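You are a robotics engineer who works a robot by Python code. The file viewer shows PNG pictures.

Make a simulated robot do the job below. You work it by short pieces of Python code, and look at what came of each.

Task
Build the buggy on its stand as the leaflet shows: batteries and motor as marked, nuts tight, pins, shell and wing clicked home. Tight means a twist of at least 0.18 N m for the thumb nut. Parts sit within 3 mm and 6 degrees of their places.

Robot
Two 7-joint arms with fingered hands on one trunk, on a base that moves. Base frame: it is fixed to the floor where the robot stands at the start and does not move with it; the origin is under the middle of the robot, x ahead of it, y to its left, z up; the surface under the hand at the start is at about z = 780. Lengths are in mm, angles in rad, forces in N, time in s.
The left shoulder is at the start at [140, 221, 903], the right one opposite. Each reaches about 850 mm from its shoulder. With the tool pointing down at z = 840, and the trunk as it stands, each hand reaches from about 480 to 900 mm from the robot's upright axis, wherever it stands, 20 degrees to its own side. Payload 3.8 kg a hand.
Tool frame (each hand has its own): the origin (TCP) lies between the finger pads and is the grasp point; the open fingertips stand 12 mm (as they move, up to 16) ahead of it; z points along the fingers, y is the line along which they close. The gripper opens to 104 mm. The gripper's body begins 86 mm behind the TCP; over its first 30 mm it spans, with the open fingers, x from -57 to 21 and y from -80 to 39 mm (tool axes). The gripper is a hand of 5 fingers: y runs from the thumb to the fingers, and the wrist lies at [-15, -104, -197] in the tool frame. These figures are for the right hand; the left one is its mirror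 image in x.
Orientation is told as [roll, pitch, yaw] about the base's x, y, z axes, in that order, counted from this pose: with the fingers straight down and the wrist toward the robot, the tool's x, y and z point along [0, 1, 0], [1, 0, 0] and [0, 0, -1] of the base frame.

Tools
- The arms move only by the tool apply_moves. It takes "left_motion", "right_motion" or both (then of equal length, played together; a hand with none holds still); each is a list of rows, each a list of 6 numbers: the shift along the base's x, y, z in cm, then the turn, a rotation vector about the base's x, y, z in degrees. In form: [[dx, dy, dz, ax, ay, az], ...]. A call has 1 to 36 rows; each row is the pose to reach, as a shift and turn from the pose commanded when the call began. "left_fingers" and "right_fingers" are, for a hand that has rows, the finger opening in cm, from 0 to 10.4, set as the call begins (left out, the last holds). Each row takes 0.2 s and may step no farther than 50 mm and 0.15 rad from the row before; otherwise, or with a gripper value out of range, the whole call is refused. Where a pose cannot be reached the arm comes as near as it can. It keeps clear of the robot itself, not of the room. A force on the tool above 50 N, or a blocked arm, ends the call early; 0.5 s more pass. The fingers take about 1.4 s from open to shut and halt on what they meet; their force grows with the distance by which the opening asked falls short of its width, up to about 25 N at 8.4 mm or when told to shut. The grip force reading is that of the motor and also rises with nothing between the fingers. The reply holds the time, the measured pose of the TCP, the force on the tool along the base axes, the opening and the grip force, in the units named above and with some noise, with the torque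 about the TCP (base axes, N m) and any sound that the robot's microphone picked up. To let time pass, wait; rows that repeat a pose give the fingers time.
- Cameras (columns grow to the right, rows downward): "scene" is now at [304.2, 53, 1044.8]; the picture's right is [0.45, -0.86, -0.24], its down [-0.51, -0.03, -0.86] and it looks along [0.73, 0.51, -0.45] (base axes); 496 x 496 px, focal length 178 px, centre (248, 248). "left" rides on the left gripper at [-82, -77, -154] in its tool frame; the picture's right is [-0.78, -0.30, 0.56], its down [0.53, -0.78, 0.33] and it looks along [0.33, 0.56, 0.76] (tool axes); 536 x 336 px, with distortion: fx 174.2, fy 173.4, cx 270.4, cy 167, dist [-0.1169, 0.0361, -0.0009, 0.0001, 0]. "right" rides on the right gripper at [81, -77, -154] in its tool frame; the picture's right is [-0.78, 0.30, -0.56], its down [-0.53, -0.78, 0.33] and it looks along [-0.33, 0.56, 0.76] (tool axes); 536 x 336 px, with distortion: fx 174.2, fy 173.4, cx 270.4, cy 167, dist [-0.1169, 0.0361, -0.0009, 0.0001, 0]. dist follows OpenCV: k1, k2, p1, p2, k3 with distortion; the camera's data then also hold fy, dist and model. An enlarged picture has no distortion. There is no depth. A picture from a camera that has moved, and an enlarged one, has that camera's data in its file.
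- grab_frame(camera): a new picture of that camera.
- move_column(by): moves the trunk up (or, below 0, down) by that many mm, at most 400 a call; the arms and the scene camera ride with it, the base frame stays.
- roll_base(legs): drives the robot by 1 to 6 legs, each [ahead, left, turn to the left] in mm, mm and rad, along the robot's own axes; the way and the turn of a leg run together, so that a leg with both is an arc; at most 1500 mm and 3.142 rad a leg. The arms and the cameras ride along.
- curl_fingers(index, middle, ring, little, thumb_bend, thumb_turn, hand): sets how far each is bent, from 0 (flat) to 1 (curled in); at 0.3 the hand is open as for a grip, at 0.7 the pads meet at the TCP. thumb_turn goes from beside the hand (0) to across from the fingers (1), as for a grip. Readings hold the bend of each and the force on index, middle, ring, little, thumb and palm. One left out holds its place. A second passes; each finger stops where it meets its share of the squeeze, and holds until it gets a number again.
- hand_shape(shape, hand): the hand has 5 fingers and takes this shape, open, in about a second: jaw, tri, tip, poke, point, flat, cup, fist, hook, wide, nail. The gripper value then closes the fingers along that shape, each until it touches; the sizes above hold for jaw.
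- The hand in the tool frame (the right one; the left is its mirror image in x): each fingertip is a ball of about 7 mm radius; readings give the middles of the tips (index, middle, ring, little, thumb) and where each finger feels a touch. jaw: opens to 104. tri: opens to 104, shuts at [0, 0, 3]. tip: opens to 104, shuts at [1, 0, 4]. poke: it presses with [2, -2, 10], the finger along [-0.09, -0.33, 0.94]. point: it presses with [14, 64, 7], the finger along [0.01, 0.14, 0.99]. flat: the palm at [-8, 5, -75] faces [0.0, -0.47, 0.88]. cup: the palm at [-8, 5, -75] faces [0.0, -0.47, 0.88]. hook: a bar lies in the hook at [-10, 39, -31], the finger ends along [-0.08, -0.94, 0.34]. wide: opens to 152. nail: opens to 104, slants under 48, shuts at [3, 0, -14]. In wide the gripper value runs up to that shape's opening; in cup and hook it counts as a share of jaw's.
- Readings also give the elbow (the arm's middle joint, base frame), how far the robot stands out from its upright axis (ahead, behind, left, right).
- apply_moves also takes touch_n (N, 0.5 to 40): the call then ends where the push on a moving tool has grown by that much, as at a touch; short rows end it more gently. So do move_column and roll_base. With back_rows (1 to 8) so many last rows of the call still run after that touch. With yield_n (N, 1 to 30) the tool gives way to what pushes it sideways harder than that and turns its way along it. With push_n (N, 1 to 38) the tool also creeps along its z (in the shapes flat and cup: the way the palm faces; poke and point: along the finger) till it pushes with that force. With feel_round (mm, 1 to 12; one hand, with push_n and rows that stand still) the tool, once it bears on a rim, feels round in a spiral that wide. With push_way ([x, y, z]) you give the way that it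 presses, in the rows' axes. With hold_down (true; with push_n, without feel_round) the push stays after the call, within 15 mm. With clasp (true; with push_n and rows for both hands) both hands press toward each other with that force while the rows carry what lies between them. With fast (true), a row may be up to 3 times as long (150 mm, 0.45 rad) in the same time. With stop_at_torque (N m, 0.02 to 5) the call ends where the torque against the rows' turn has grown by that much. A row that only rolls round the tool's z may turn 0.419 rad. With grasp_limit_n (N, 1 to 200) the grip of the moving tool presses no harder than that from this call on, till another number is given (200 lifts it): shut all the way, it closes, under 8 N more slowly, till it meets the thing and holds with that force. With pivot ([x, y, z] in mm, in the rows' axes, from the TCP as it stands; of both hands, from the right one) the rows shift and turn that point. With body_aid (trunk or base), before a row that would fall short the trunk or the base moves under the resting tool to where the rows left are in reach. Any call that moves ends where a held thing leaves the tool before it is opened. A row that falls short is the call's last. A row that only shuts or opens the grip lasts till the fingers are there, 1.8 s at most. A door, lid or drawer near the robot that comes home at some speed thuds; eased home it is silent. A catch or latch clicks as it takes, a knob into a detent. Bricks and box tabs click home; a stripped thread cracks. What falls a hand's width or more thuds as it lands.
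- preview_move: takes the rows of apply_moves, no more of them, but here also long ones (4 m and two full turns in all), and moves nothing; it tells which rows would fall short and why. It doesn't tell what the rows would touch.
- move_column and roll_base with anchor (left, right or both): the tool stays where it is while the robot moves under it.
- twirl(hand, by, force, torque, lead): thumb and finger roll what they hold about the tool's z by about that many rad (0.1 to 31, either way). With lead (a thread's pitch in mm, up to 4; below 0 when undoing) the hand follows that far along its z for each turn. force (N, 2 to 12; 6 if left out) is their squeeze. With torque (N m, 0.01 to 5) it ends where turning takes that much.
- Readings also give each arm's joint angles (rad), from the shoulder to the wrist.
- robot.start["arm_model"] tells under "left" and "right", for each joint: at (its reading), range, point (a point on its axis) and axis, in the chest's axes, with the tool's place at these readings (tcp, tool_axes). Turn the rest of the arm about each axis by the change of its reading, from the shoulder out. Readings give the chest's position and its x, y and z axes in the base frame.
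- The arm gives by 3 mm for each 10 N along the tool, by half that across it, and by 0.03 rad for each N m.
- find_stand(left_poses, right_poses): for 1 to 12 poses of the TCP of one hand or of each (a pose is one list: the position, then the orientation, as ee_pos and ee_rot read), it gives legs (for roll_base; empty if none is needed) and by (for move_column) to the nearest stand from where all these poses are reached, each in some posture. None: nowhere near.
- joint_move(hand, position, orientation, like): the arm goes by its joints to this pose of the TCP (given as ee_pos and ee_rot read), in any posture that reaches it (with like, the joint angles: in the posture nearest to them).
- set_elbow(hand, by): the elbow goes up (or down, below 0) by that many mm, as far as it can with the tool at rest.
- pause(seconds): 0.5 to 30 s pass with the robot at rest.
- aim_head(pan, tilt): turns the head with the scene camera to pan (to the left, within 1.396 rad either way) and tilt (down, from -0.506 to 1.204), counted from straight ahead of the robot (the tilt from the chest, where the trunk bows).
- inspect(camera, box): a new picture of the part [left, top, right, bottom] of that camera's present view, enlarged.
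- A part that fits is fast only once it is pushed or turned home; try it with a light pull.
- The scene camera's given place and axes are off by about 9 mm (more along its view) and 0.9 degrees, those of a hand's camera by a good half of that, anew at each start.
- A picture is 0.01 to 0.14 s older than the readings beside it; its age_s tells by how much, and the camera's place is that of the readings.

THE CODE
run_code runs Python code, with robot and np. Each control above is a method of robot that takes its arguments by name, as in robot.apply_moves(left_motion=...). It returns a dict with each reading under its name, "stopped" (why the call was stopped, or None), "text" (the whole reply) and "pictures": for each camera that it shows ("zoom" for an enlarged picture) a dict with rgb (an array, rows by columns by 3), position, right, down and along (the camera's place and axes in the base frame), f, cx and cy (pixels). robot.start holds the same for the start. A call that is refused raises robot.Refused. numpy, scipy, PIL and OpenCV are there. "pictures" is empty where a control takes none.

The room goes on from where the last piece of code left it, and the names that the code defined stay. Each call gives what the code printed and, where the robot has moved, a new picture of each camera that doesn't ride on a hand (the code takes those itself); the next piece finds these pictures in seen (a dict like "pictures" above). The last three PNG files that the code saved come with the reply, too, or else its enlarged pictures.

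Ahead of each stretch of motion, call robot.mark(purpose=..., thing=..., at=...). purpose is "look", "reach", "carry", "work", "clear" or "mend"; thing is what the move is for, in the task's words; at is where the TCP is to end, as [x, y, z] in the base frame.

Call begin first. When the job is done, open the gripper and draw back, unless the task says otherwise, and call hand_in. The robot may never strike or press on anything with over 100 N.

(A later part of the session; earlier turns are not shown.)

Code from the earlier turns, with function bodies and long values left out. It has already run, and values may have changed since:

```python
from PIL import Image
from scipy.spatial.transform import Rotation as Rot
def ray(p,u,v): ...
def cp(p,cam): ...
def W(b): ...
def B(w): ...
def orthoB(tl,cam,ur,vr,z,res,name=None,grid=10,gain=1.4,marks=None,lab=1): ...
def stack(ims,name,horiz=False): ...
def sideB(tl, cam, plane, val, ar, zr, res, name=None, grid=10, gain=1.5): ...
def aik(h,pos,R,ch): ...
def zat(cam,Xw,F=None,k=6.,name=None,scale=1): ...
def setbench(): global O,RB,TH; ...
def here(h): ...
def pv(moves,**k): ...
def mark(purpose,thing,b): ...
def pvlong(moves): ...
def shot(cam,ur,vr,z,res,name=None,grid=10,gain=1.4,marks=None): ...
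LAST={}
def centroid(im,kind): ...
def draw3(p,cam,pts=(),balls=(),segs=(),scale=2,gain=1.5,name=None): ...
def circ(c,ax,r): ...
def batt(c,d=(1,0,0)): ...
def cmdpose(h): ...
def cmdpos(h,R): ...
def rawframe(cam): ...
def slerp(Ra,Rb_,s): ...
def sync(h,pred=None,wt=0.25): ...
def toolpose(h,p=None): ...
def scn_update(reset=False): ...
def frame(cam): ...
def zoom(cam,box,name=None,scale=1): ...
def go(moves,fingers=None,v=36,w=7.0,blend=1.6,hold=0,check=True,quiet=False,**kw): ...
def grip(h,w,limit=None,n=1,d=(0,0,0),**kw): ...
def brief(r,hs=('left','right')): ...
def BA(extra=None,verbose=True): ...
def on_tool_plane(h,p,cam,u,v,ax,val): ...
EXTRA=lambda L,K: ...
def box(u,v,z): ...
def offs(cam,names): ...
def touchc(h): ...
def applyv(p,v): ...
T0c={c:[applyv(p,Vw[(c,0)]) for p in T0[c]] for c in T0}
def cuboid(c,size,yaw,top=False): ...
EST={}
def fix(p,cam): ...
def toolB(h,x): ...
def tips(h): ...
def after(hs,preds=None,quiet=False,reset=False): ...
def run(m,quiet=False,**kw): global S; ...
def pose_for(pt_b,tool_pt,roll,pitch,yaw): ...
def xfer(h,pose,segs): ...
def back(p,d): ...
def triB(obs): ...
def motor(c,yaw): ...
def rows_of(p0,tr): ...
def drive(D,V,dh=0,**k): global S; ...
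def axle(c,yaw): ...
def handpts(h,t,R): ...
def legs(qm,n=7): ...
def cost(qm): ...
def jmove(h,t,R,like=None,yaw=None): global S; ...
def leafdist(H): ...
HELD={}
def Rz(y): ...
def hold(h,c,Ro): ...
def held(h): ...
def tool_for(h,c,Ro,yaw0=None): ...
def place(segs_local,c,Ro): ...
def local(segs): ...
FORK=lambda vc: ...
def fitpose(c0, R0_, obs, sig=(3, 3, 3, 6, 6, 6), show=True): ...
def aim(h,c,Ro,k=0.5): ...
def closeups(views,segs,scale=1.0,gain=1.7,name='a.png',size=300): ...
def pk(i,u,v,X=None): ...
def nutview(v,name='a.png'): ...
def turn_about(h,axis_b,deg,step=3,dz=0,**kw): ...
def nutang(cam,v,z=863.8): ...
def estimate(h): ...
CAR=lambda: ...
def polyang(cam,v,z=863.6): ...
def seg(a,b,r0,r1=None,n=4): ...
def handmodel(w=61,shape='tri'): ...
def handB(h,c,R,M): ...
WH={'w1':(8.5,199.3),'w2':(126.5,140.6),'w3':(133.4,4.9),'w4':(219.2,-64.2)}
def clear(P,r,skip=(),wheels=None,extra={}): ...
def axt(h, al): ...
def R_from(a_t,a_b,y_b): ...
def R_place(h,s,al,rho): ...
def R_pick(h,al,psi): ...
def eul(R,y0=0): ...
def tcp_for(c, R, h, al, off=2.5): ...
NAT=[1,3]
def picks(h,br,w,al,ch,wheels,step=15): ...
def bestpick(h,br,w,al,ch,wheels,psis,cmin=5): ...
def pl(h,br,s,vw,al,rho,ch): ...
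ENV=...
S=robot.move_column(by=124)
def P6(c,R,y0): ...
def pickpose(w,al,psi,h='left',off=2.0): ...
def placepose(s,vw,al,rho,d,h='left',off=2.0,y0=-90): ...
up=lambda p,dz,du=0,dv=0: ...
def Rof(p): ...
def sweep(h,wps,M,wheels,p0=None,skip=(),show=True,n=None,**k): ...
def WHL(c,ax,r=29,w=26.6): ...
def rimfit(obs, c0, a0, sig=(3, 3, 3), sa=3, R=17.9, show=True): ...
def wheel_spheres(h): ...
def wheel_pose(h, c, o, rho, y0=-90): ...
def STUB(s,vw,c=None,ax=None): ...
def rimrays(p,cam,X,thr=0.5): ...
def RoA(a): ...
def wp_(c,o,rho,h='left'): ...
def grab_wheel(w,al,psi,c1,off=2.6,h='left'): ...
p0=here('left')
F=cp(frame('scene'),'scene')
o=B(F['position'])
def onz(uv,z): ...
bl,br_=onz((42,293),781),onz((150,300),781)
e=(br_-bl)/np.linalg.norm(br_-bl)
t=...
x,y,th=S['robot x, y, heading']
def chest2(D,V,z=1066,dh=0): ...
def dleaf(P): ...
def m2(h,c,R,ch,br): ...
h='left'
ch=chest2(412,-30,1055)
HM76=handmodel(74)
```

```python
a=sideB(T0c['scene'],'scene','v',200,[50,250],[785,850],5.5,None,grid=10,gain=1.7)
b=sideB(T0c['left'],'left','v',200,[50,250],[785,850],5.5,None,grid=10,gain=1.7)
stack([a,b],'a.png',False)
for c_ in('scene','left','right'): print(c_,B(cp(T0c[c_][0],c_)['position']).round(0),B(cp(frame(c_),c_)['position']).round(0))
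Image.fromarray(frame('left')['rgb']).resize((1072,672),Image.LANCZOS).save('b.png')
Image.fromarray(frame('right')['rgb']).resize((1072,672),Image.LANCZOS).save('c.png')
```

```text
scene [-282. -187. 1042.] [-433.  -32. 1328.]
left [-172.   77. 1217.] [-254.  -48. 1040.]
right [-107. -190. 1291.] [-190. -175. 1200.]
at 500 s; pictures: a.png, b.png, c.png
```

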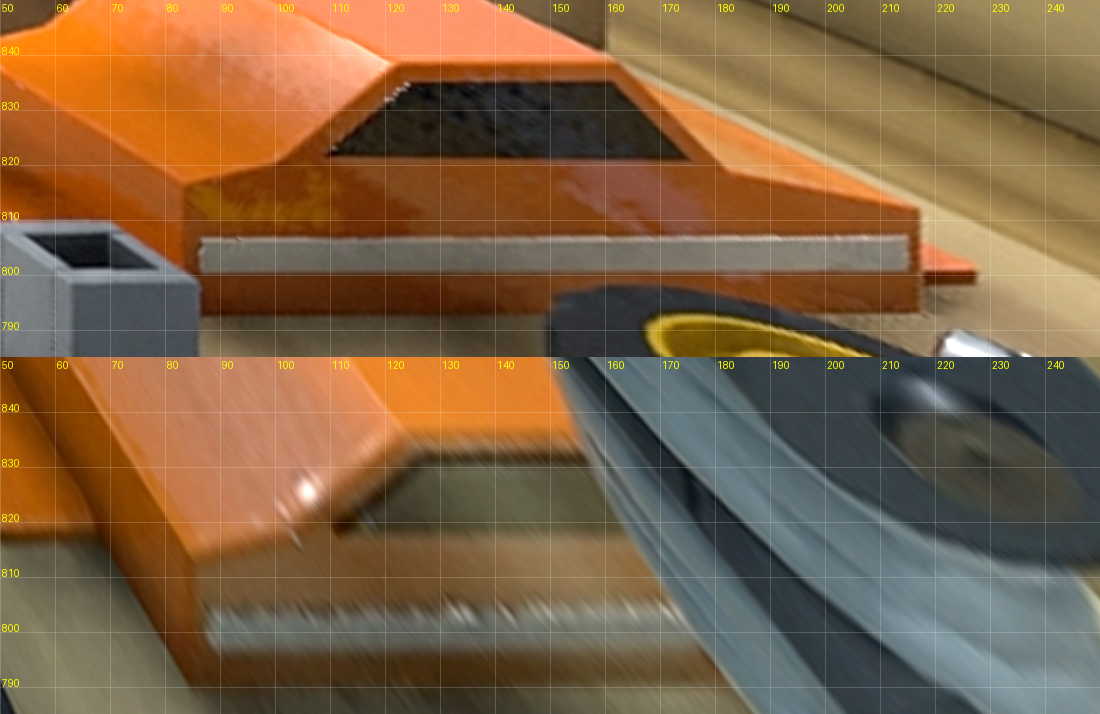

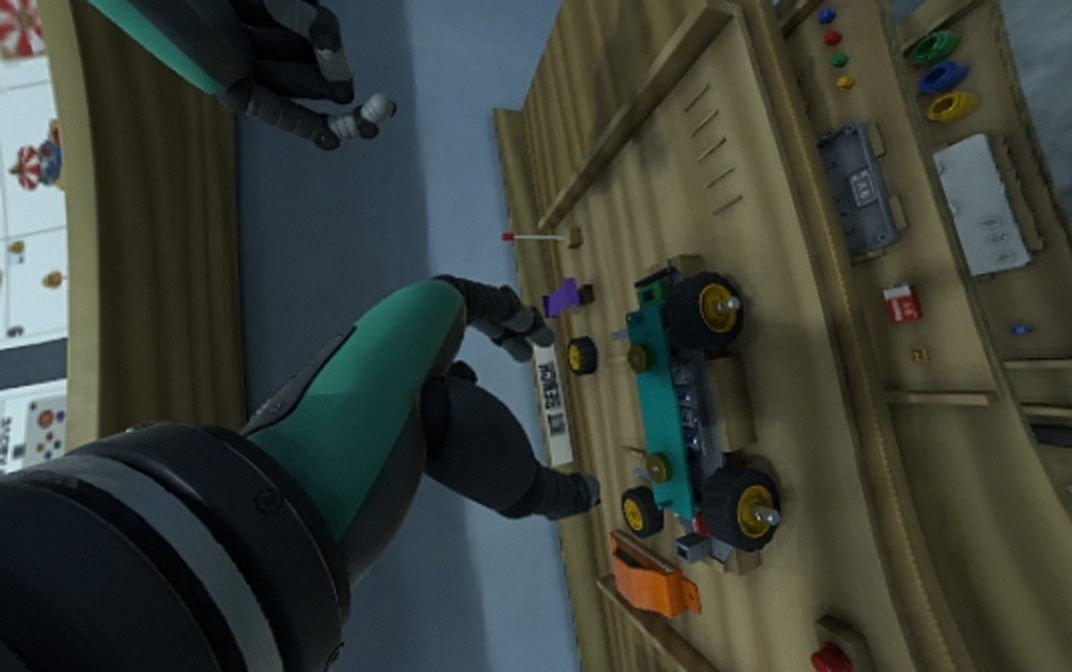

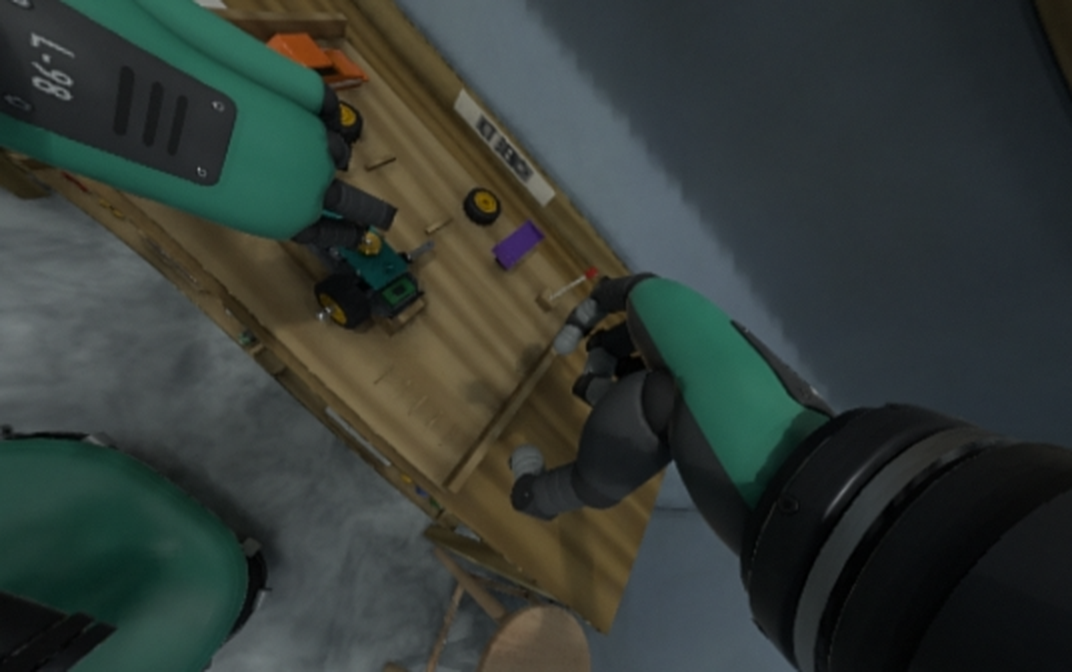

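```python
ENV.pop('shell');ENV.update({'sh1':[83,100,199,250,792,821],'sh2':[100,110,199,250,792,830],'sh3':[110,172,199,250,792,839],'sh4':[172,217,199,250,792,826],'shtab':[62,238,207,241,792,797],'wallF':[262,276,-296,296,780,822],'tray':[-122,276,-296,296,700,792.7],'stop1':[112,170,66,75,792,799],'stop2':[112,170,-58,-48,792,799]})
for w,ch,psis,ws in[('w2',chest2(575,-30,1191),range(-85,-54,5),['w4']),('w4',chest2(412,-30,1055),range(-150,-79,10),[])]:
 if w=='w4': ENV['FL']=[37,65,46,104,802,861]
 for al in(45,50):
  for psi in psis:
    R=R_pick(h,al,psi);c=tcp_for([*WH[w],806],R,h,al,3.8);P,r=handB(h,c,R,HM76);tipm=HM76[:,2]>-5
    a=clear(P[~tipm],r[~tipm],wheels=ws);b=clear(P[tipm],r[tipm],skip=('tray','bench'),wheels=ws);m=m2(h,c,R,ch,NAT)
    print(w,al,psi,a[:2],HM76[~tipm][a[2],:3].round(0),b[:2],'m %.2f %d'%m[:2],None if m[2] is None else m[2].round(1))
ENV.pop('FL')
```

```text
w2 45 -85 (-7.7, 'sh2') [  0. -56. -25.] (5.1, 'sh3') m 0.99 165 [ 1.1  0.6 -1.2  1.   1.8 -0.5 -1.8]
w2 45 -80 (-4.7, 'sh2') [  0. -56. -25.] (5.6, 'sh3') m 1.02 155 [ 1.2  0.6 -1.4  1.1  1.7 -0.3 -1.6]
w2 45 -75 (-0.1, 'sh2') [  0. -56. -25.] (6.5, 'sh3') m 1.03 180 [ 1.2  0.6 -1.4  1.1  1.4 -0.3 -1.1]
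w2 45 -70 (3.1, 'sh1') [  0. -52. -16.] (7.7, 'sh3') m 1.02 175 [ 1.2  0.6 -1.5  1.2  1.  -0.3 -0.7]
w2 45 -65 (5.9, 'sh1') [  0. -52. -16.] (9.2, 'sh2') m 1.01 170 [ 1.2  0.6 -1.5  1.2  0.7 -0.4 -0.4]
w2 45 -60 (-4.3, 'NL') [  85.  -83. -163.] (10.9, 'sh2') m 0.99 170 [ 1.2  0.6 -1.5  1.2  0.5 -0.4 -0.1]
w2 45 -55 (-18.2, 'NL') [  85.  -83. -163.] (12.9, 'sh2') m 0.97 170 [ 1.2  0.6 -1.5  1.2  0.4 -0.5  0.1]
w2 50 -85 (-7.6, 'sh2') [  0. -56. -25.] (5.1, 'sh3') m 1.01 160 [ 1.   0.6 -1.2  1.1  1.8 -0.4 -1.9]
w2 50 -80 (-3.7, 'sh2') [  0. -56. -25.] (5.6, 'sh3') m 1.05 175 [ 1.2  0.6 -1.4  1.1  1.6 -0.2 -1.5]
w2 50 -75 (-0.0, 'stubFL') [ 10.  38. -63.] (6.5, 'sh3') m 1.04 175 [ 1.2  0.6 -1.4  1.2  1.1 -0.2 -0.9]
w2 50 -70 (-1.4, 'stubFL') [ 10.  38. -63.] (7.7, 'sh3') m 1.03 175 [ 1.2  0.6 -1.5  1.2  0.6 -0.3 -0.4]
w2 50 -65 (0.7, 'stubFL') [ 10.  38. -63.] (9.1, 'sh3') m 1.02 170 [ 1.2  0.6 -1.5  1.2  0.4 -0.3 -0.1]
w2 50 -60 (-6.6, 'NL') [  85.  -83. -163.] (10.7, 'sh2') m 0.99 170 [ 1.2  0.6 -1.5  1.2  0.3 -0.4  0.1]
w2 50 -55 (-21.8, 'NL') [  85.  -83. -163.] (12.7, 'sh2') m 0.97 165 [ 1.2  0.6 -1.5  1.2  0.2 -0.5  0.2]
w4 45 -150 (-6.6, 'wallF') [  0. -52. -16.] (-4.7, 'wallF') m 0.59 130 [ 1.5  0.3 -1.1  0.9  2.1 -1.4 -2.4]
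w4 45 -140 (0.1, 'wallF') [  0. -48.  -6.] (-0.4, 'wallF') m 0.80 85 [ 1.4  0.4 -1.1  1.2  2.  -1.2 -2.2]
w4 45 -130 (6.9, 'wallF') [  0. -48.  -6.] (5.0, 'wallF') m 0.90 75 [ 1.4  0.5 -1.2  1.3  1.9 -1.  -2. ]
w4 45 -120 (6.7, 'wing') [ -9.  59. -30.] (9.3, 'wing') m 0.97 75 [ 1.5  0.6 -1.3  1.5  1.8 -0.8 -1.7]
w4 45 -110 (-8.2, 'FL') [  85.  -83. -163.] (7.4, 'wing') m 0.92 80 [ 1.7  0.6 -1.6  1.6  1.8 -0.5 -1.4]
w4 45 -100 (-18.7, 'FL') [  85.  -83. -163.] (6.8, 'wing') m 0.83 90 [ 1.7  0.6 -1.6  1.7  1.3 -0.5 -0.8]
w4 45 -90 (-9.8, 'wing') [  9.  59. -30.] (7.3, 'wing') m 0.78 90 [ 1.8  0.6 -1.7  1.7  0.9 -0.5 -0.3]
w4 45 -80 (-14.1, 'wing') [  9.  59. -30.] (7.0, 'wing') m 0.75 95 [ 1.8  0.5 -1.8  1.8  0.7 -0.7  0.1]
w4 50 -150 (-6.2, 'wallF') [  0. -52. -16.] (-4.9, 'wallF') m 0.57 125 [ 1.3  0.3 -0.9  1.   1.9 -1.4 -2.4]
w4 50 -140 (0.5, 'wallF') [  0. -48.  -6.] (-0.7, 'wallF') m 0.76 70 [ 1.3  0.4 -0.9  1.2  1.9 -1.2 -2.2]
w4 50 -130 (7.4, 'wallF') [  0. -48.  -6.] (4.8, 'wallF') m 0.91 65 [ 1.3  0.5 -1.1  1.4  1.9 -0.9 -2.1]
w4 50 -120 (7.4, 'stubFL') [  85.  -83. -163.] (9.4, 'wing') m 0.98 70 [ 1.4  0.6 -1.3  1.5  1.8 -0.7 -1.8]
w4 50 -110 (-13.5, 'FL') [  85.  -83. -163.] (7.4, 'wing') m 0.87 75 [ 1.7  0.6 -1.6  1.6  1.7 -0.4 -1.4]
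w4 50 -100 (-28.1, 'FL') [  85.  -83. -163.] (6.9, 'wing') m 0.79 90 [ 1.8  0.6 -1.7  1.7  1.1 -0.4 -0.6]
w4 50 -90 (-12.4, 'bay') [  85.  -83. -163.] (7.3, 'wing') m 0.73 85 [ 1.8  0.6 -1.8  1.8  0.7 -0.5 -0.1]
w4 50 -80 (-22.5, 'deck') [  85.  -83. -163.] (7.1, 'wing') m 0.71 90 [ 1.8  0.5 -1.8  1.8  0.5 -0.7  0.1]
at 500 s; pictures: none, as the robot has not moved
```

```python
pk2=pickpose('w2',46,-65,off=3.8);HM70=handmodel(71)
wps=[up(pk2,95,-20,-10),up(pk2,55),up(pk2,32)]
sweep('left',wps,HM70,['w4'])
mark('reach','wheel',pk2)
go({'left':wps},fingers={'left':71})
print(S['left_fingertips'],B(S['left_elbow']).round(0))
X=[*WH['w2'],819.3];p=zat('left',W(X),k=4)
c1,a1=rimfit([rimrays(p,'left',X)],[*WH['w2'],806],[0,0,1],sig=(3,3,.3),sa=.3)
draw3(p,'left',segs=WHL(c1,a1),name='b.png',scale=1.5)
def showhand(h,M,views,size=490,name='a.png'):
    t,R=EST[h];P,r=handB(h,B(t),RB.T@R,M);ims=[]
    for cam,X,k in views:
        p=zat(cam,W(X),k=k);ims.append(draw3(p,cam,balls=[(W(a),b) for a,b in zip(P,r) if np.linalg.norm(W(a)-p['position'])>b+30],scale=size/p['rgb'].shape[0]))
    stack(ims,name,True)
showhand('left',HM70,[('scene',[30,150,860],4),('right',[60,130,850],3)])
```

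```text
least clearance (10.6, 'sh3', 26, [124.0, 140.0, 845.0, 46.0, 0.0, -65.0])
t 502.5 stopped=None
 left B[123.3, 140.6, 844.3] F[-0.4, 0.2, 0.5] T[-0.02, -0.01, 0.03] w71.9 g0.2 ff[0.0, 0.0, 0.1, 0.0, 0.0] q[1.5, 0.6, -1.9, 1.3, 0.5, -0.3, 0.1]
  cmd left [124.3, 139.5, 844.2, 46.0, -0.0, -65.0] est-cmd [-0.3, 0.9, -0.3] tips [-9.2, 43.3, 4.5] [-0.6, -42.9, 2.8]
[[-9.2, 43.3, 4.5], [8.0, 41.7, 4.1], [24.8, -7.0, -54.3], [36.0, -8.3, -61.3], [-0.6, -42.9, 2.8]] [-288.  340. 1134.]
wheel [128.  141.4 806. ] axis [ 0.002 -0.001  1.   ] dR -0.04 [(0.14, 0.91)]
at 502 s; pictures: scene, b.png, a.png
```

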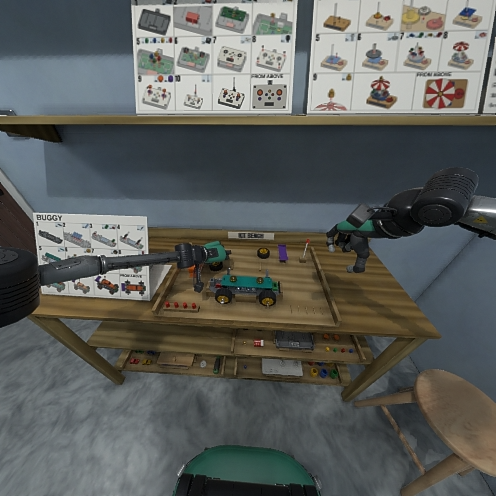

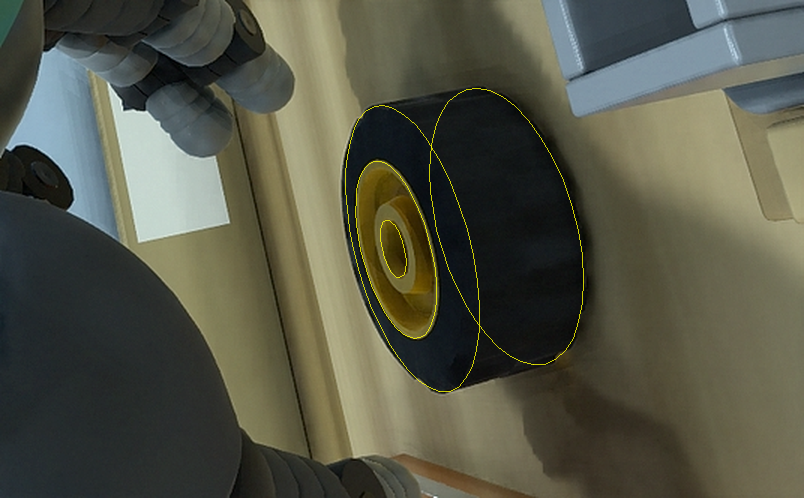

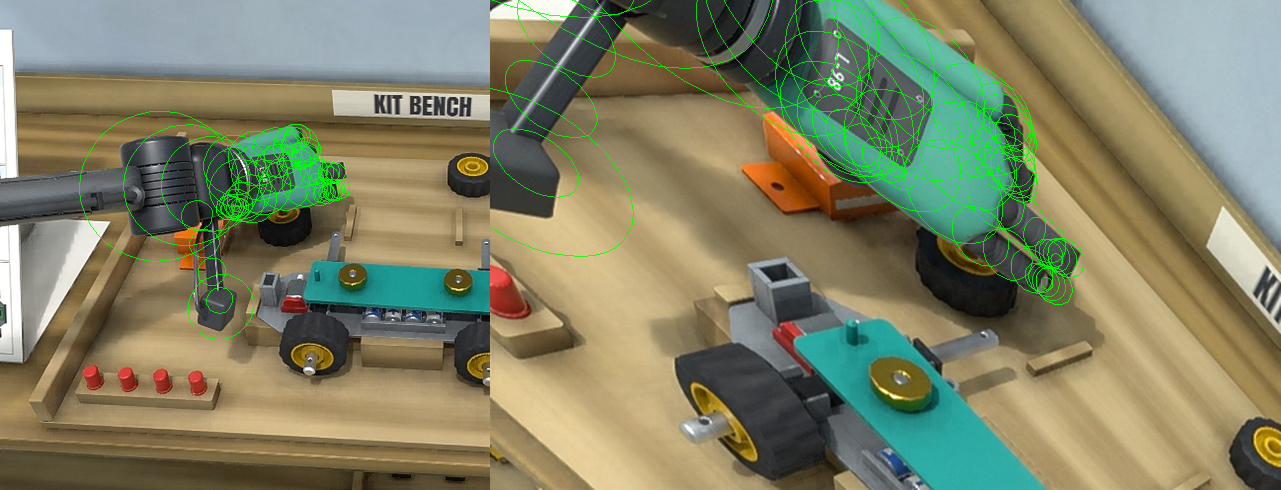

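```python
R=R_pick('left',46,-65);T=P6(tcp_for([127,141,806],R,'left',46,4.0)+R[:,1]*1.5,R,-65)
go({'left':[T]},v=10,touch_n=3)
X=[127,141,819.3];p=zat('left',W(X),k=4)
c1,a1=rimfit([rimrays(p,'left',X)],[127,141,806],[0,0,1],sig=(2,2,1.2),sa=.4)
draw3(p,'left',segs=WHL(c1,a1),name='b.png',scale=1.5)
t,R_=EST['left'];print([B(t+R_@np.array(x)).round(1) for x in S['left_fingertips']],S['left_touch'])
closeups([('scene',[100,150,830],7),('right',[100,120,830],5)],WHL(c1,a1),size=490)
```

```text
t 504.3 stopped=None
 left B[125.1, 137.8, 812.1] F[-0.2, -0.1, -0.2] T[0.0, 0.01, 0.01] w71.9 g0.0 ff[0.1, 0.0, 0.1, 0.1, 0.0] q[1.4, 0.6, -1.8, 1.2, 0.5, -0.3, 0.1]
  cmd left [125.4, 138.6, 812.3, 46.0, 0.0, -65.0] est-cmd [-0.1, -0.1, -0.0] tips [-9.2, 43.3, 4.5] [-0.6, -42.9, 2.8]
wheel [129.  141.8 806.2] axis [ 0.008 -0.003  1.   ] dR -0.12 [(0.32, 0.56)]
Traceback (most recent call last):
  File "code162", line 6, in <module>
    t,R_=EST['left'];print([B(t+R_@np.array(x)).round(1) for x in S['left_fingertips']],S['left_touch'])
                                                                                        ~^^^^^^^^^^^^^^
KeyError: 'left_touch'
at 504 s; pictures: scene, b.png
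```

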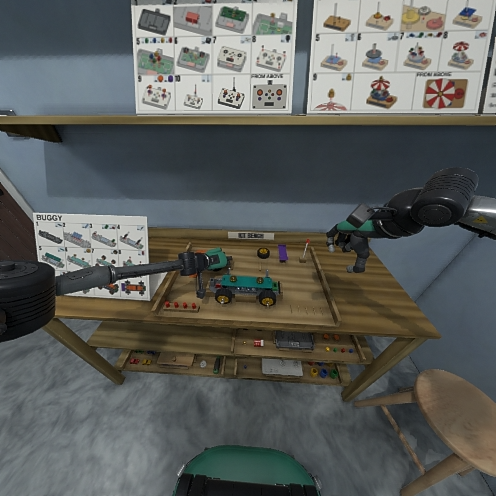

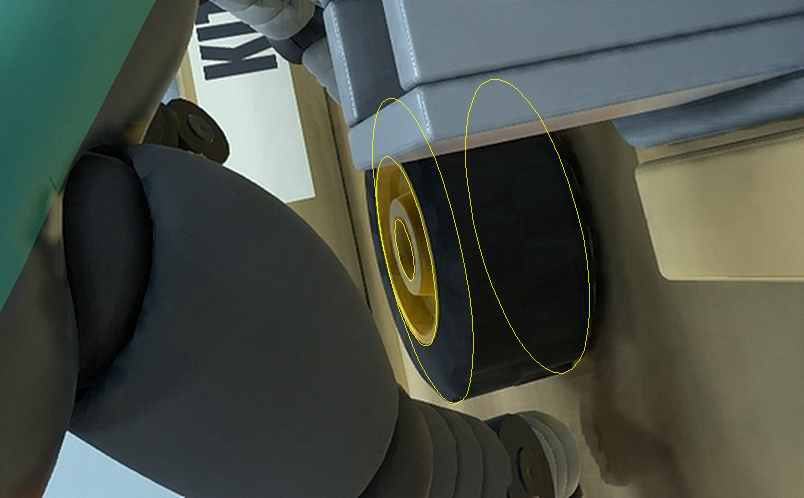

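```python
grip('left',40,limit=20,n=3,d=(0.7,0.3,0))
print(S['left_fingertips'])
t,R_=EST['left'];f=np.array(S['left_fingertips']);mid=((f[0]+f[1])/2+f[4])/2
c=B(t+R_@mid);c[2]=806;hold('left',c,np.eye(3));print(c,HELD['left'][0])
p0=here('left');mark('carry','wheel',[53,75,831.5])
go({'left':[up(p0,70),np.r_[60,120,1000,20,-3,-80]]})
c,Ro=held('left');X=c+Ro[:,2]*13.3;p=zat('left',W(X),k=4)
c2,a2=rimfit([rimrays(p,'left',X)],c,Ro[:,2],sig=(1.5,1.5,1.5),sa=2.5)
draw3(p,'left',segs=WHL(c2,a2),name='b.png',scale=2,gain=2.2);print(c,Ro[:,2])
```

```text
t 505.9 stopped=None
 left B[125.7, 138.0, 811.9] F[0.7, -0.5, -0.1] T[-0.04, -0.02, -0.02] w47.8 g20.0 ff[8.8, 10.1, 0.0, 0.0, 18.8] q[1.4, 0.6, -1.8, 1.2, 0.5, -0.3, 0.1]
 left_mean force: [-0.64, -0.08, 0.01] | left_touch: [[-9.2, 26.9, 4.3], [7.5, 26.4, 3.7], -, -, [-0.5, -30.4, 3.0]] | right_mean force: [-0.24, -0.04, 0.07]
  cmd left [126.2, 138.9, 812.3, 46.0, -0.0, -65.0] est-cmd [-0.1, -0.5, -0.5] tips [-9.5, 31.8, 4.0] [0.3, -33.2, 2.6]
[[-9.5, 31.8, 4.0], [8.0, 30.8, 4.4], [24.8, -7.8, -63.6], [35.3, -6.5, -69.1], [0.3, -33.2, 2.6]]
[127.74351841 140.2659001  806.        ] [-2.55349129 -0.95242952  5.65213175]
t 508.5 stopped=None
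 left B[60.0, 120.3, 999.2] F[-0.8, -0.3, -0.3] T[-0.03, 0.02, -0.02] w46.7 g20.3 ff[9.4, 10.6, 0.1, 0.1, 20.0] q[1.9, 0.7, -1.9, 1.3, 2.2, -0.8, -1.2]
 left_touch: [[-10.1, 27.7, 3.8], [8.5, 26.9, 3.2], -, -, [0.1, -29.0, 3.1]]
  cmd left [59.9, 120.0, 999.8, 20.0, -3.0, -80.0] est-cmd [0.5, 0.1, -0.2] tips [-9.5, 31.8, 4.0] [0.3, -33.2, 2.6]
wheel [ 59.4 120.8 993. ] axis [0.383 0.129 0.915] dR 0.02 [(1.86, 0.36)]
[ 59.78961859 120.53238606 993.42829963] [0.42415262 0.12348249 0.89713245]
at 509 s; pictures: scene, b.png
```

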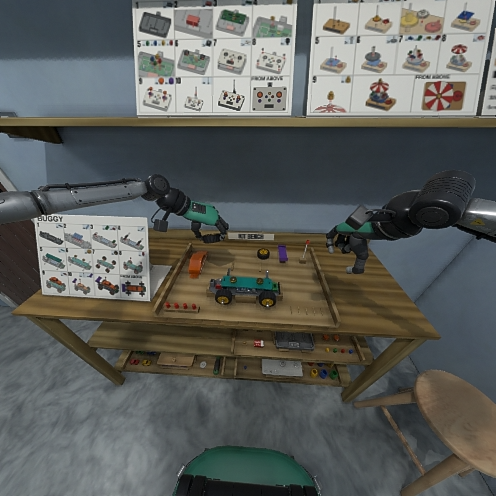

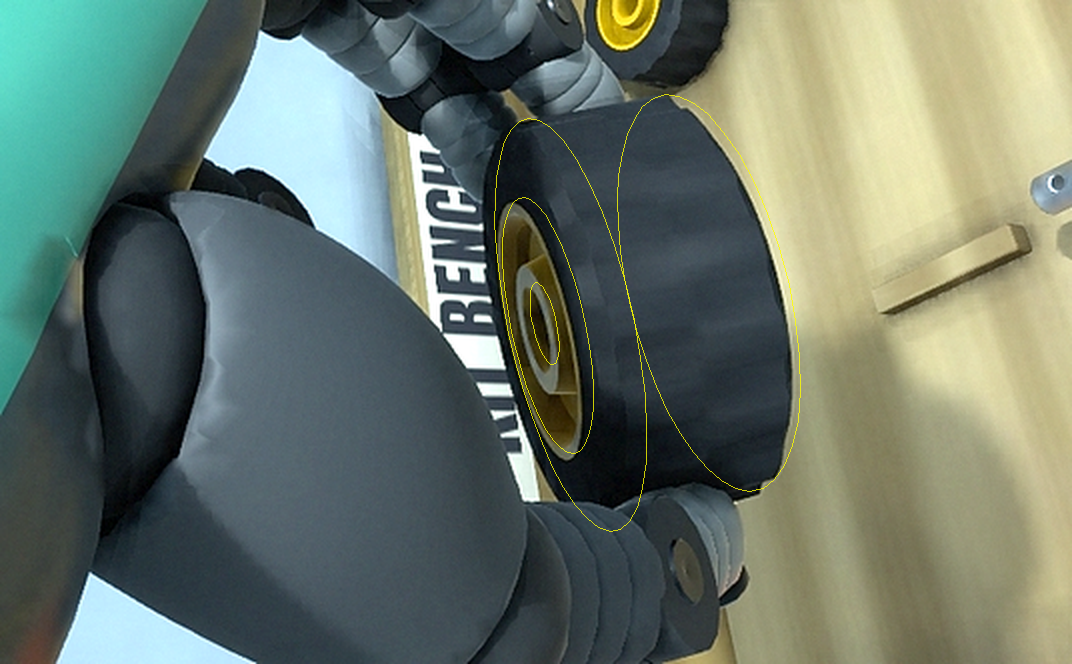

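```python
drive(408,-30,anchor='left')
S=robot.move_column(by=-140,anchor='left');after(['left','right'],reset=True)
print(S['chest position'],B(S['left_elbow']).round(0),S['left_joint angles'])
pre=wheel_pose('left',[-1.6+103,75,831.5],[1,0,0],-10);end=wheel_pose('left',[-1.6+53,75,831.5],[1,0,0],-10);print(pre.round(1))
pvlong({'left':[up(pre,60),pre,end]})
```

```text
t 512.5 stopped=None
 left B[56.9, 121.9, 1000.6] F[0.5, -0.5, -0.2] T[0.02, -0.05, 0.03] w46.9 g19.8 ff[9.4, 10.5, 0.1, 0.0, 20.0] q[2.2, 1.2, -2.1, 2.1, 1.8, -0.6, -0.7]
 right B[72.4, -230.5, 1040.0] F[-0.4, 0.1, -0.1] T[-0.02, -0.06, 0.03] w58.3 g0.0 ff[0.1, 0.0, 0.0, 0.0, 0.0] q[1.5, 1.2, -1.2, 2.1, -1.9, 1.3, -2.5]
 left_touch: [[-9.1, 28.4, 4.2], [8.5, 26.5, 2.8], -, -, [0.2, -28.9, 3.0]]
  cmd left [56.9, 121.6, 999.9, 19.9, -3.1, -79.7] est-cmd [0.3, -0.2, -0.0] tips [-9.5, 31.8, 4.0] [0.3, -33.2, 2.6]
  cmd right [72.9, -230.5, 1039.8, 0.2, 0.2, 15.3] est-cmd [-0.4, -0.1, 0.0] tips [-0.5, 35.7, -5.9] [0.0, -37.3, -6.8]
[165.67789350780274, 1.2891025626435935, 0.0031934559751222724] [-408.  -28.    1.] 0.3
t 515.3 stopped=None
 left B[57.4, 123.5, 999.7] F[0.3, -0.7, 0.0] T[0.02, -0.01, 0.01] w46.9 g19.1 ff[9.3, 10.7, 0.0, 0.0, 20.0] q[2.6, 1.3, -1.9, 2.2, 2.1, -1.0, -0.6]
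 right B[72.7, -230.5, 901.7] F[-0.2, -0.2, -0.3] T[0.0, 0.01, 0.02] w58.3 g0.1 ff[0.1, 0.0, 0.1, 0.1, 0.0] q[1.3, 1.3, -0.7, 2.3, -1.9, 1.4, -2.4]
 left_touch: [[-9.1, 27.4, 5.0], [8.8, 27.0, 3.0], -, -, [0.2, -29.5, 3.3]]
  cmd left [56.9, 121.6, 999.9, 19.9, -3.2, -79.7] est-cmd [0.2, 0.7, -0.1] tips [-9.5, 31.8, 4.0] [0.3, -33.2, 2.6]
  cmd right [72.9, -230.6, 899.7, 0.1, 0.3, 15.3] est-cmd [-0.1, -0.1, 0.7] tips [-0.5, 35.7, -5.9] [0.0, -37.3, -6.8]
[200.8, 187.7, 1038.7] [-230.  462. 1099.] [2.609, 1.253, -1.861, 2.169, 2.053, -1.019, -0.586]
[107.2  74.5 833.9 -44.1 -10.  -90. ]
6 ['every row is in reach']
at 515 s; pictures: scene
```

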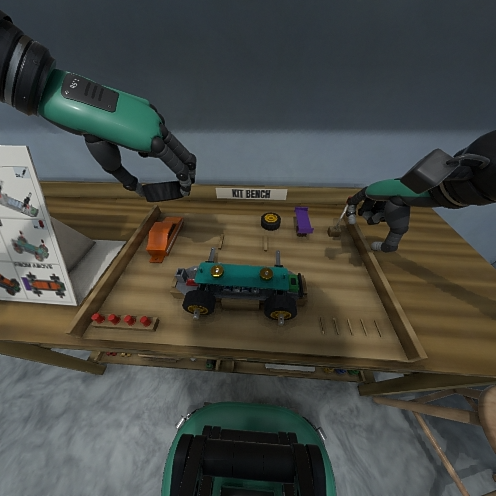

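```python
closeups([('left',[78,75,831.5],9),('scene',[75,75,831.5],16),('right',[75,75,831.5],9)],STUB(1,75)+STUB(1,-75),size=430)
closeups([('left',[78,-75,831.5],9),('scene',[75,-75,831.5],16),('right',[75,-75,831.5],9)],STUB(1,75)+STUB(1,-75),size=430,name='b.png')
c,Ro=held('left');X=c+Ro[:,2]*13.3
closeups([('left',c,2.6),('scene',c,5)],WHL(c,Ro[:,2]),size=490,name='c.png',gain=2.4)
```

```text
at 515 s; pictures: a.png, b.png, c.png
```

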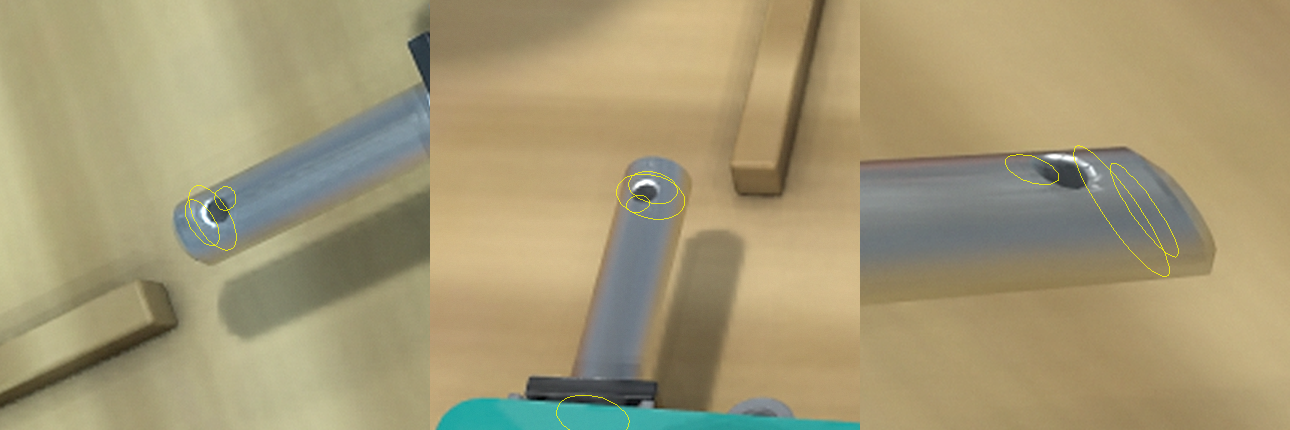

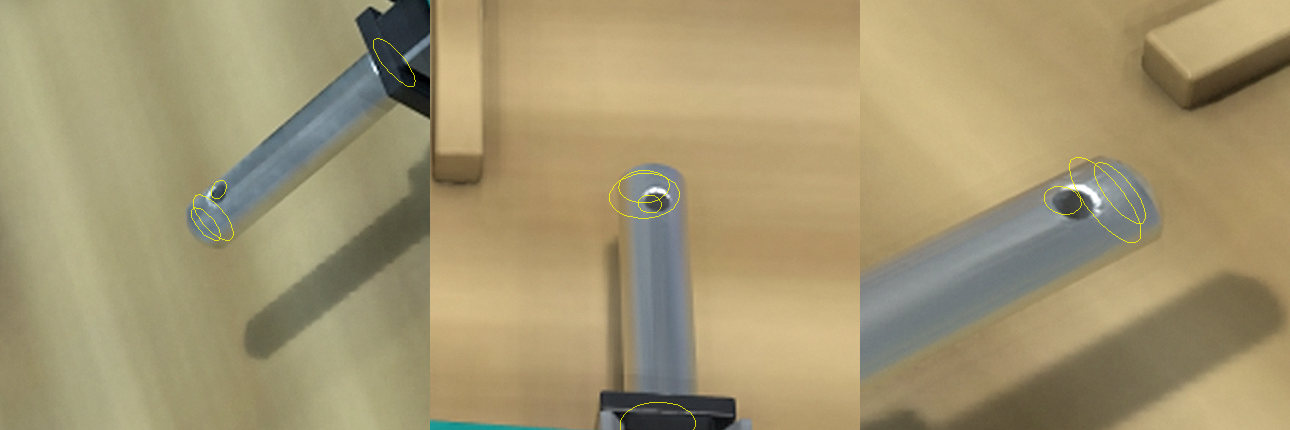

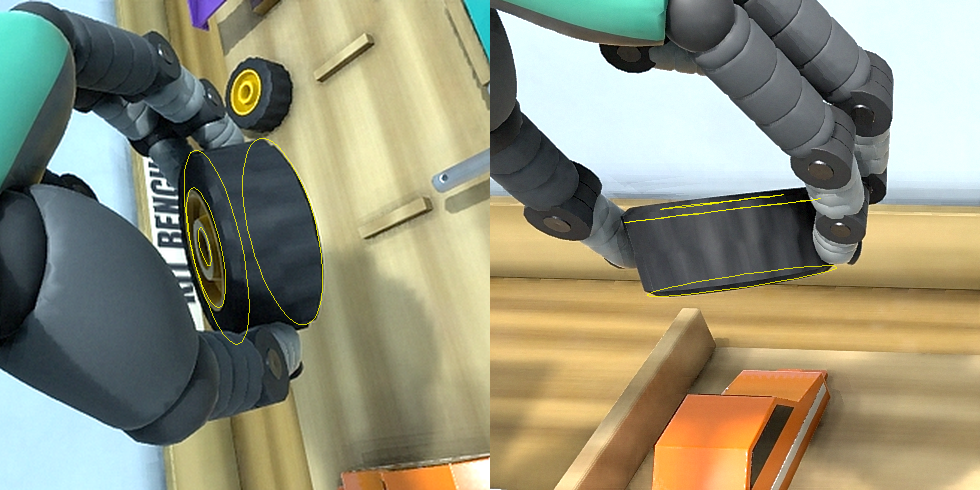

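```python
shot('scene',[-100,100],[-135,150],836.2,4.4,'a.png',grid=10)
a=orthoB(LAST['scene'],'scene',[-100,100],[-135,150],825.5,4.4,'b.png',grid=10)
```

```text
at 515 s; pictures: a.png, b.png
```

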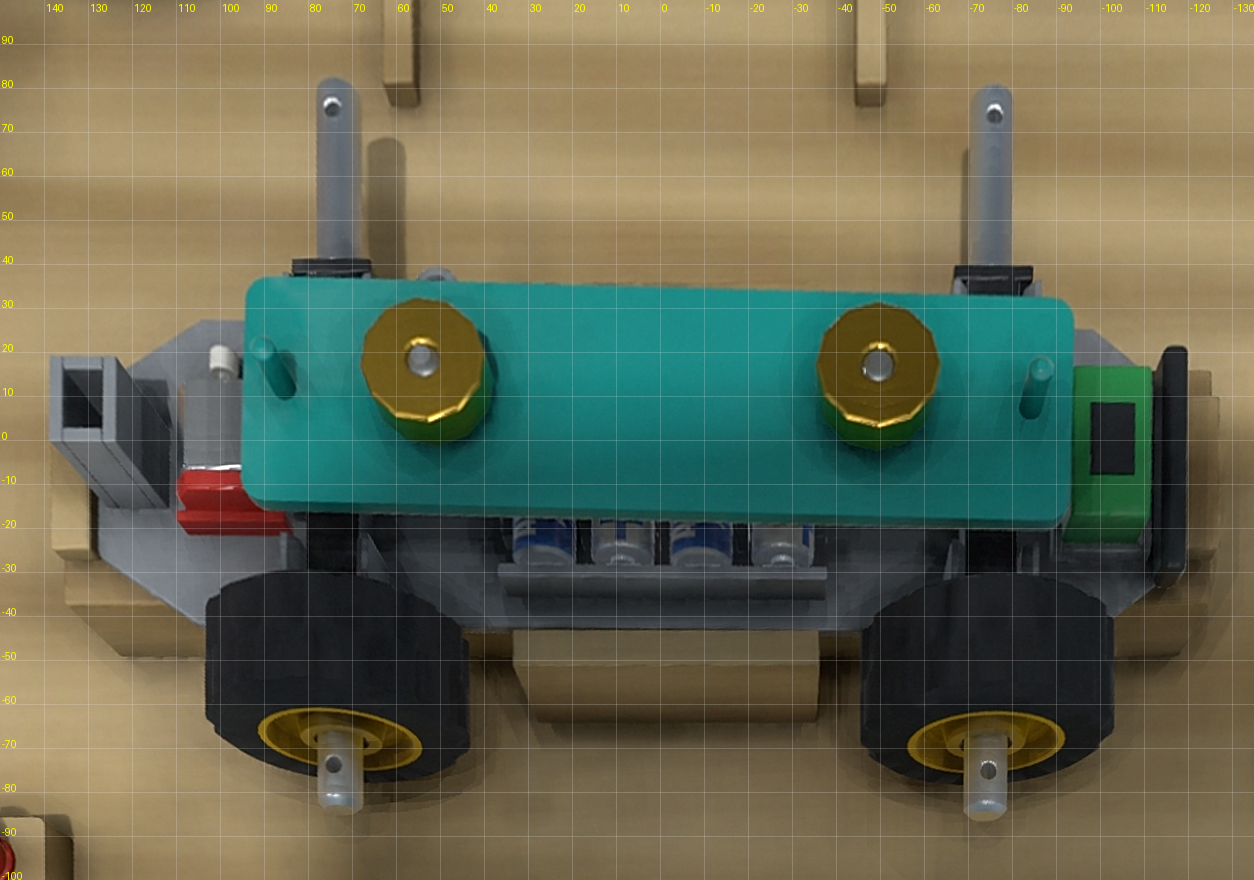

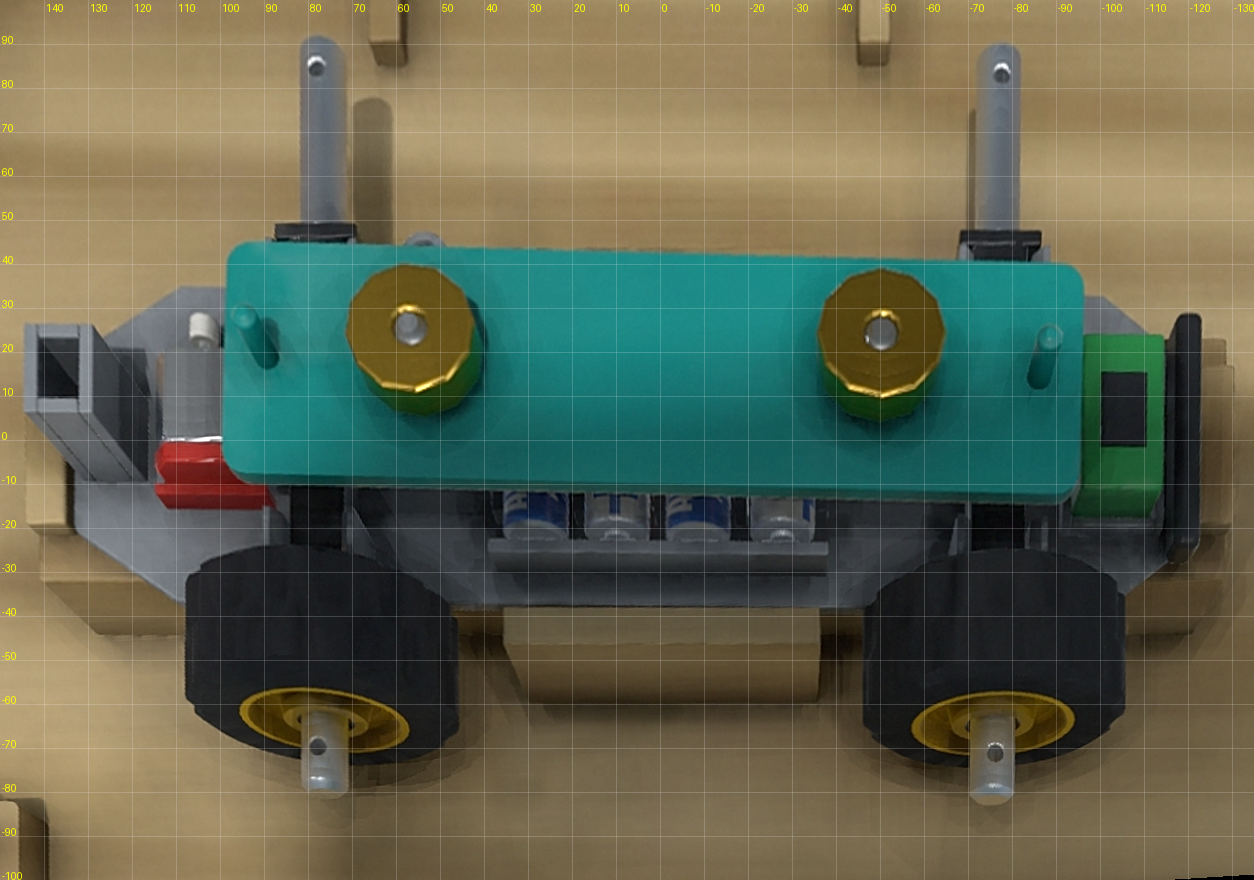

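```python
ENV['stubFL']=[40,84,69,80,826,837];ENV['stubFR']=[39,82,-81,-70,826,837]
pre=wheel_pose('left',[104.5,74.5,833],[1,0,0],-10)
wps=[up(pre,55,2),pre];M=np.vstack([handmodel(56),wheel_spheres('left')])
sweep('left',wps,M,['w4'])
mark('carry','wheel',wheel_pose('left',[54,74.5,831.5],[1,0,0],-10))
go({'left':wps},v=30,w=6)
print(S['left_fingertips'],B(S['left_elbow']).round(0))
c,Ro=held('left');print(c,Ro[:,2])
ST=STUB(1,0,[83.3,74.5,831.5])
closeups([('left',c+[-10,0,0],3),('scene',c+[-15,0,0],9),('right',c+[-15,0,0],5)],WHL(c,Ro[:,2])+[circ(c-Ro[:,2]*13.3,Ro[:,2],r) for r in(5.8,17.9)]+ST,size=490,gain=2.2)
```

```text
least clearance (5.2, 'stop1', 64, [110.0, 74.0, 835.0, -44.0, -10.0, -90.0])
t 518.7 stopped=None
 left B[109.5, 73.9, 836.4] F[-0.7, -1.1, 0.1] T[-0.02, -0.03, 0.0] w46.8 g19.2 ff[9.2, 9.8, 0.1, 0.0, 19.1] q[1.7, 0.5, -1.5, 0.9, 2.6, -1.7, -0.9]
 left_touch: [[-8.2, 27.3, 3.5], [8.2, 26.0, 3.0], -, -, [0.2, -29.7, 3.0]]
  cmd left [110.2, 73.9, 835.5, -44.0, -10.0, -90.0] est-cmd [-0.3, 0.4, 0.6] tips [-9.5, 31.8, 4.0] [0.3, -33.2, 2.6]
[[-9.5, 31.8, 4.0], [9.2, 30.7, 3.8], [25.8, -4.2, -65.4], [37.3, -5.4, -71.2], [0.3, -33.2, 2.6]] [-53. 307. 988.]
[104.10886342  74.84810437 833.61086355] [ 0.99999437 -0.00018372  0.00334952]
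at 519 s; pictures: scene, a.png
```

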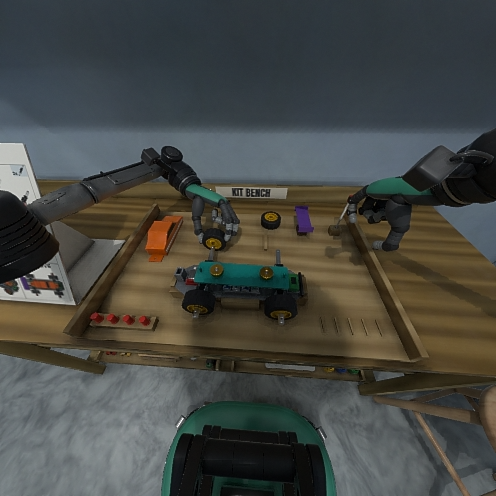

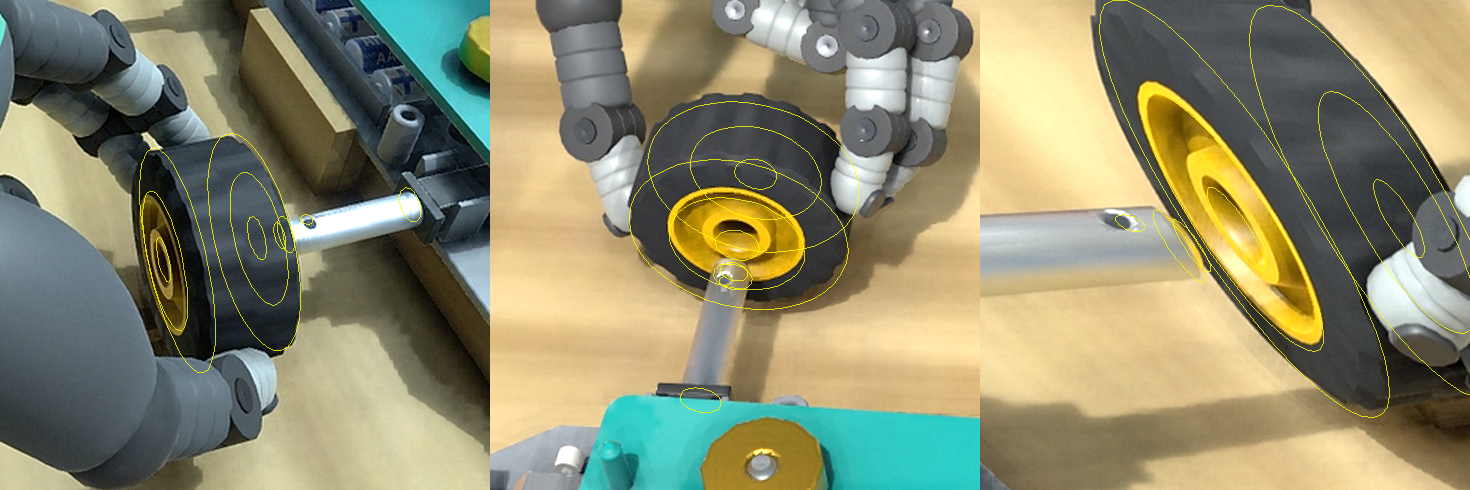

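```python
Xi=c-Ro[:,2]*13.3
ps=zat('scene',W(Xi),k=9);pr=zat('right',W(Xi),k=4.5)
o1=rimrays(ps,'scene',Xi,0.6);o2=rimrays(pr,'right',Xi,0.6)
c2,a2=rimfit([o1,o2],c,Ro[:,2],sig=(3,3,3),sa=3)
sg=[circ(c2-a2*13.3,a2,r) for r in(5.8,17.9)]+WHL(c2,a2)[:2]+ST
closeups([('left',c+[-10,0,0],3),('scene',c+[-20,0,0],16),('right',c+[-15,0,0],6)],sg+WHL(c2,a2)[2:],size=490,gain=1.8)
```

```text
wheel [103.6  74.  836.3] axis [ 1.     0.015 -0.006] dR 0.04 [(1.2, 0.15), (0.17, 0.73)]
at 519 s; pictures: a.png
```

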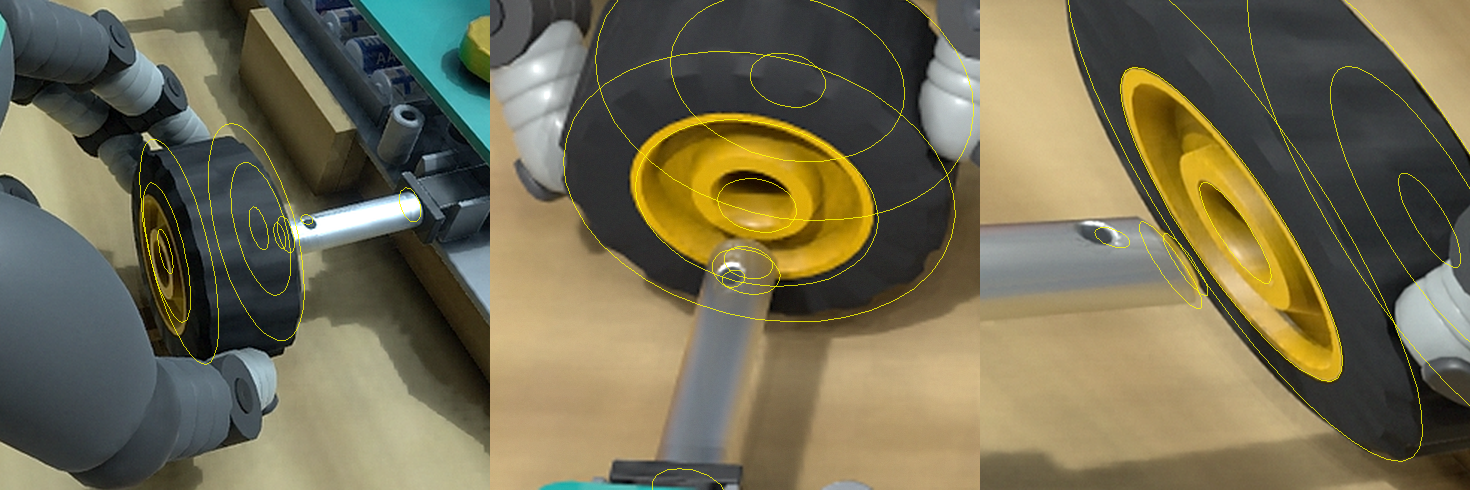

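```python
p0=here('left')
wps=[up(p0,-2.7,-4,-0.2),up(p0,-2.8,-52.5,-0.2)]
mark('work','wheel',wps[-1])
go({'left':wps},v=10,touch_n=4.5,blend=1.0)
print(B(S['left_elbow']).round(0))
c,Ro=held('left');print(c,Ro[:,2])
closeups([('left',c,3),('scene',c,8),('right',c,4.5)],WHL(c,Ro[:,2])+ST,size=490,gain=2.0)
```

```text
t 521.3 stopped=None
 left B[57.2, 74.2, 833.8] F[-0.5, -0.0, -0.4] T[-0.05, -0.0, -0.02] w46.8 g19.3 ff[9.1, 9.9, 0.0, 0.0, 19.1] q[1.7, 0.7, -1.5, 1.3, 2.5, -1.6, -0.8]
 left_touch: [[-8.9, 26.5, 3.5], [9.2, 26.0, 3.1], -, -, [0.2, -28.6, 2.8]]
  cmd left [57.7, 73.7, 832.7, -44.0, -10.0, -89.9] est-cmd [-0.3, 0.2, 0.4] tips [-9.5, 31.8, 4.0] [0.3, -33.2, 2.6]
[-80. 359. 981.]
[ 51.61899724  74.40697377 830.69451002] [ 0.99999679  0.00143249 -0.00208856]
at 521 s; pictures: scene, a.png
```

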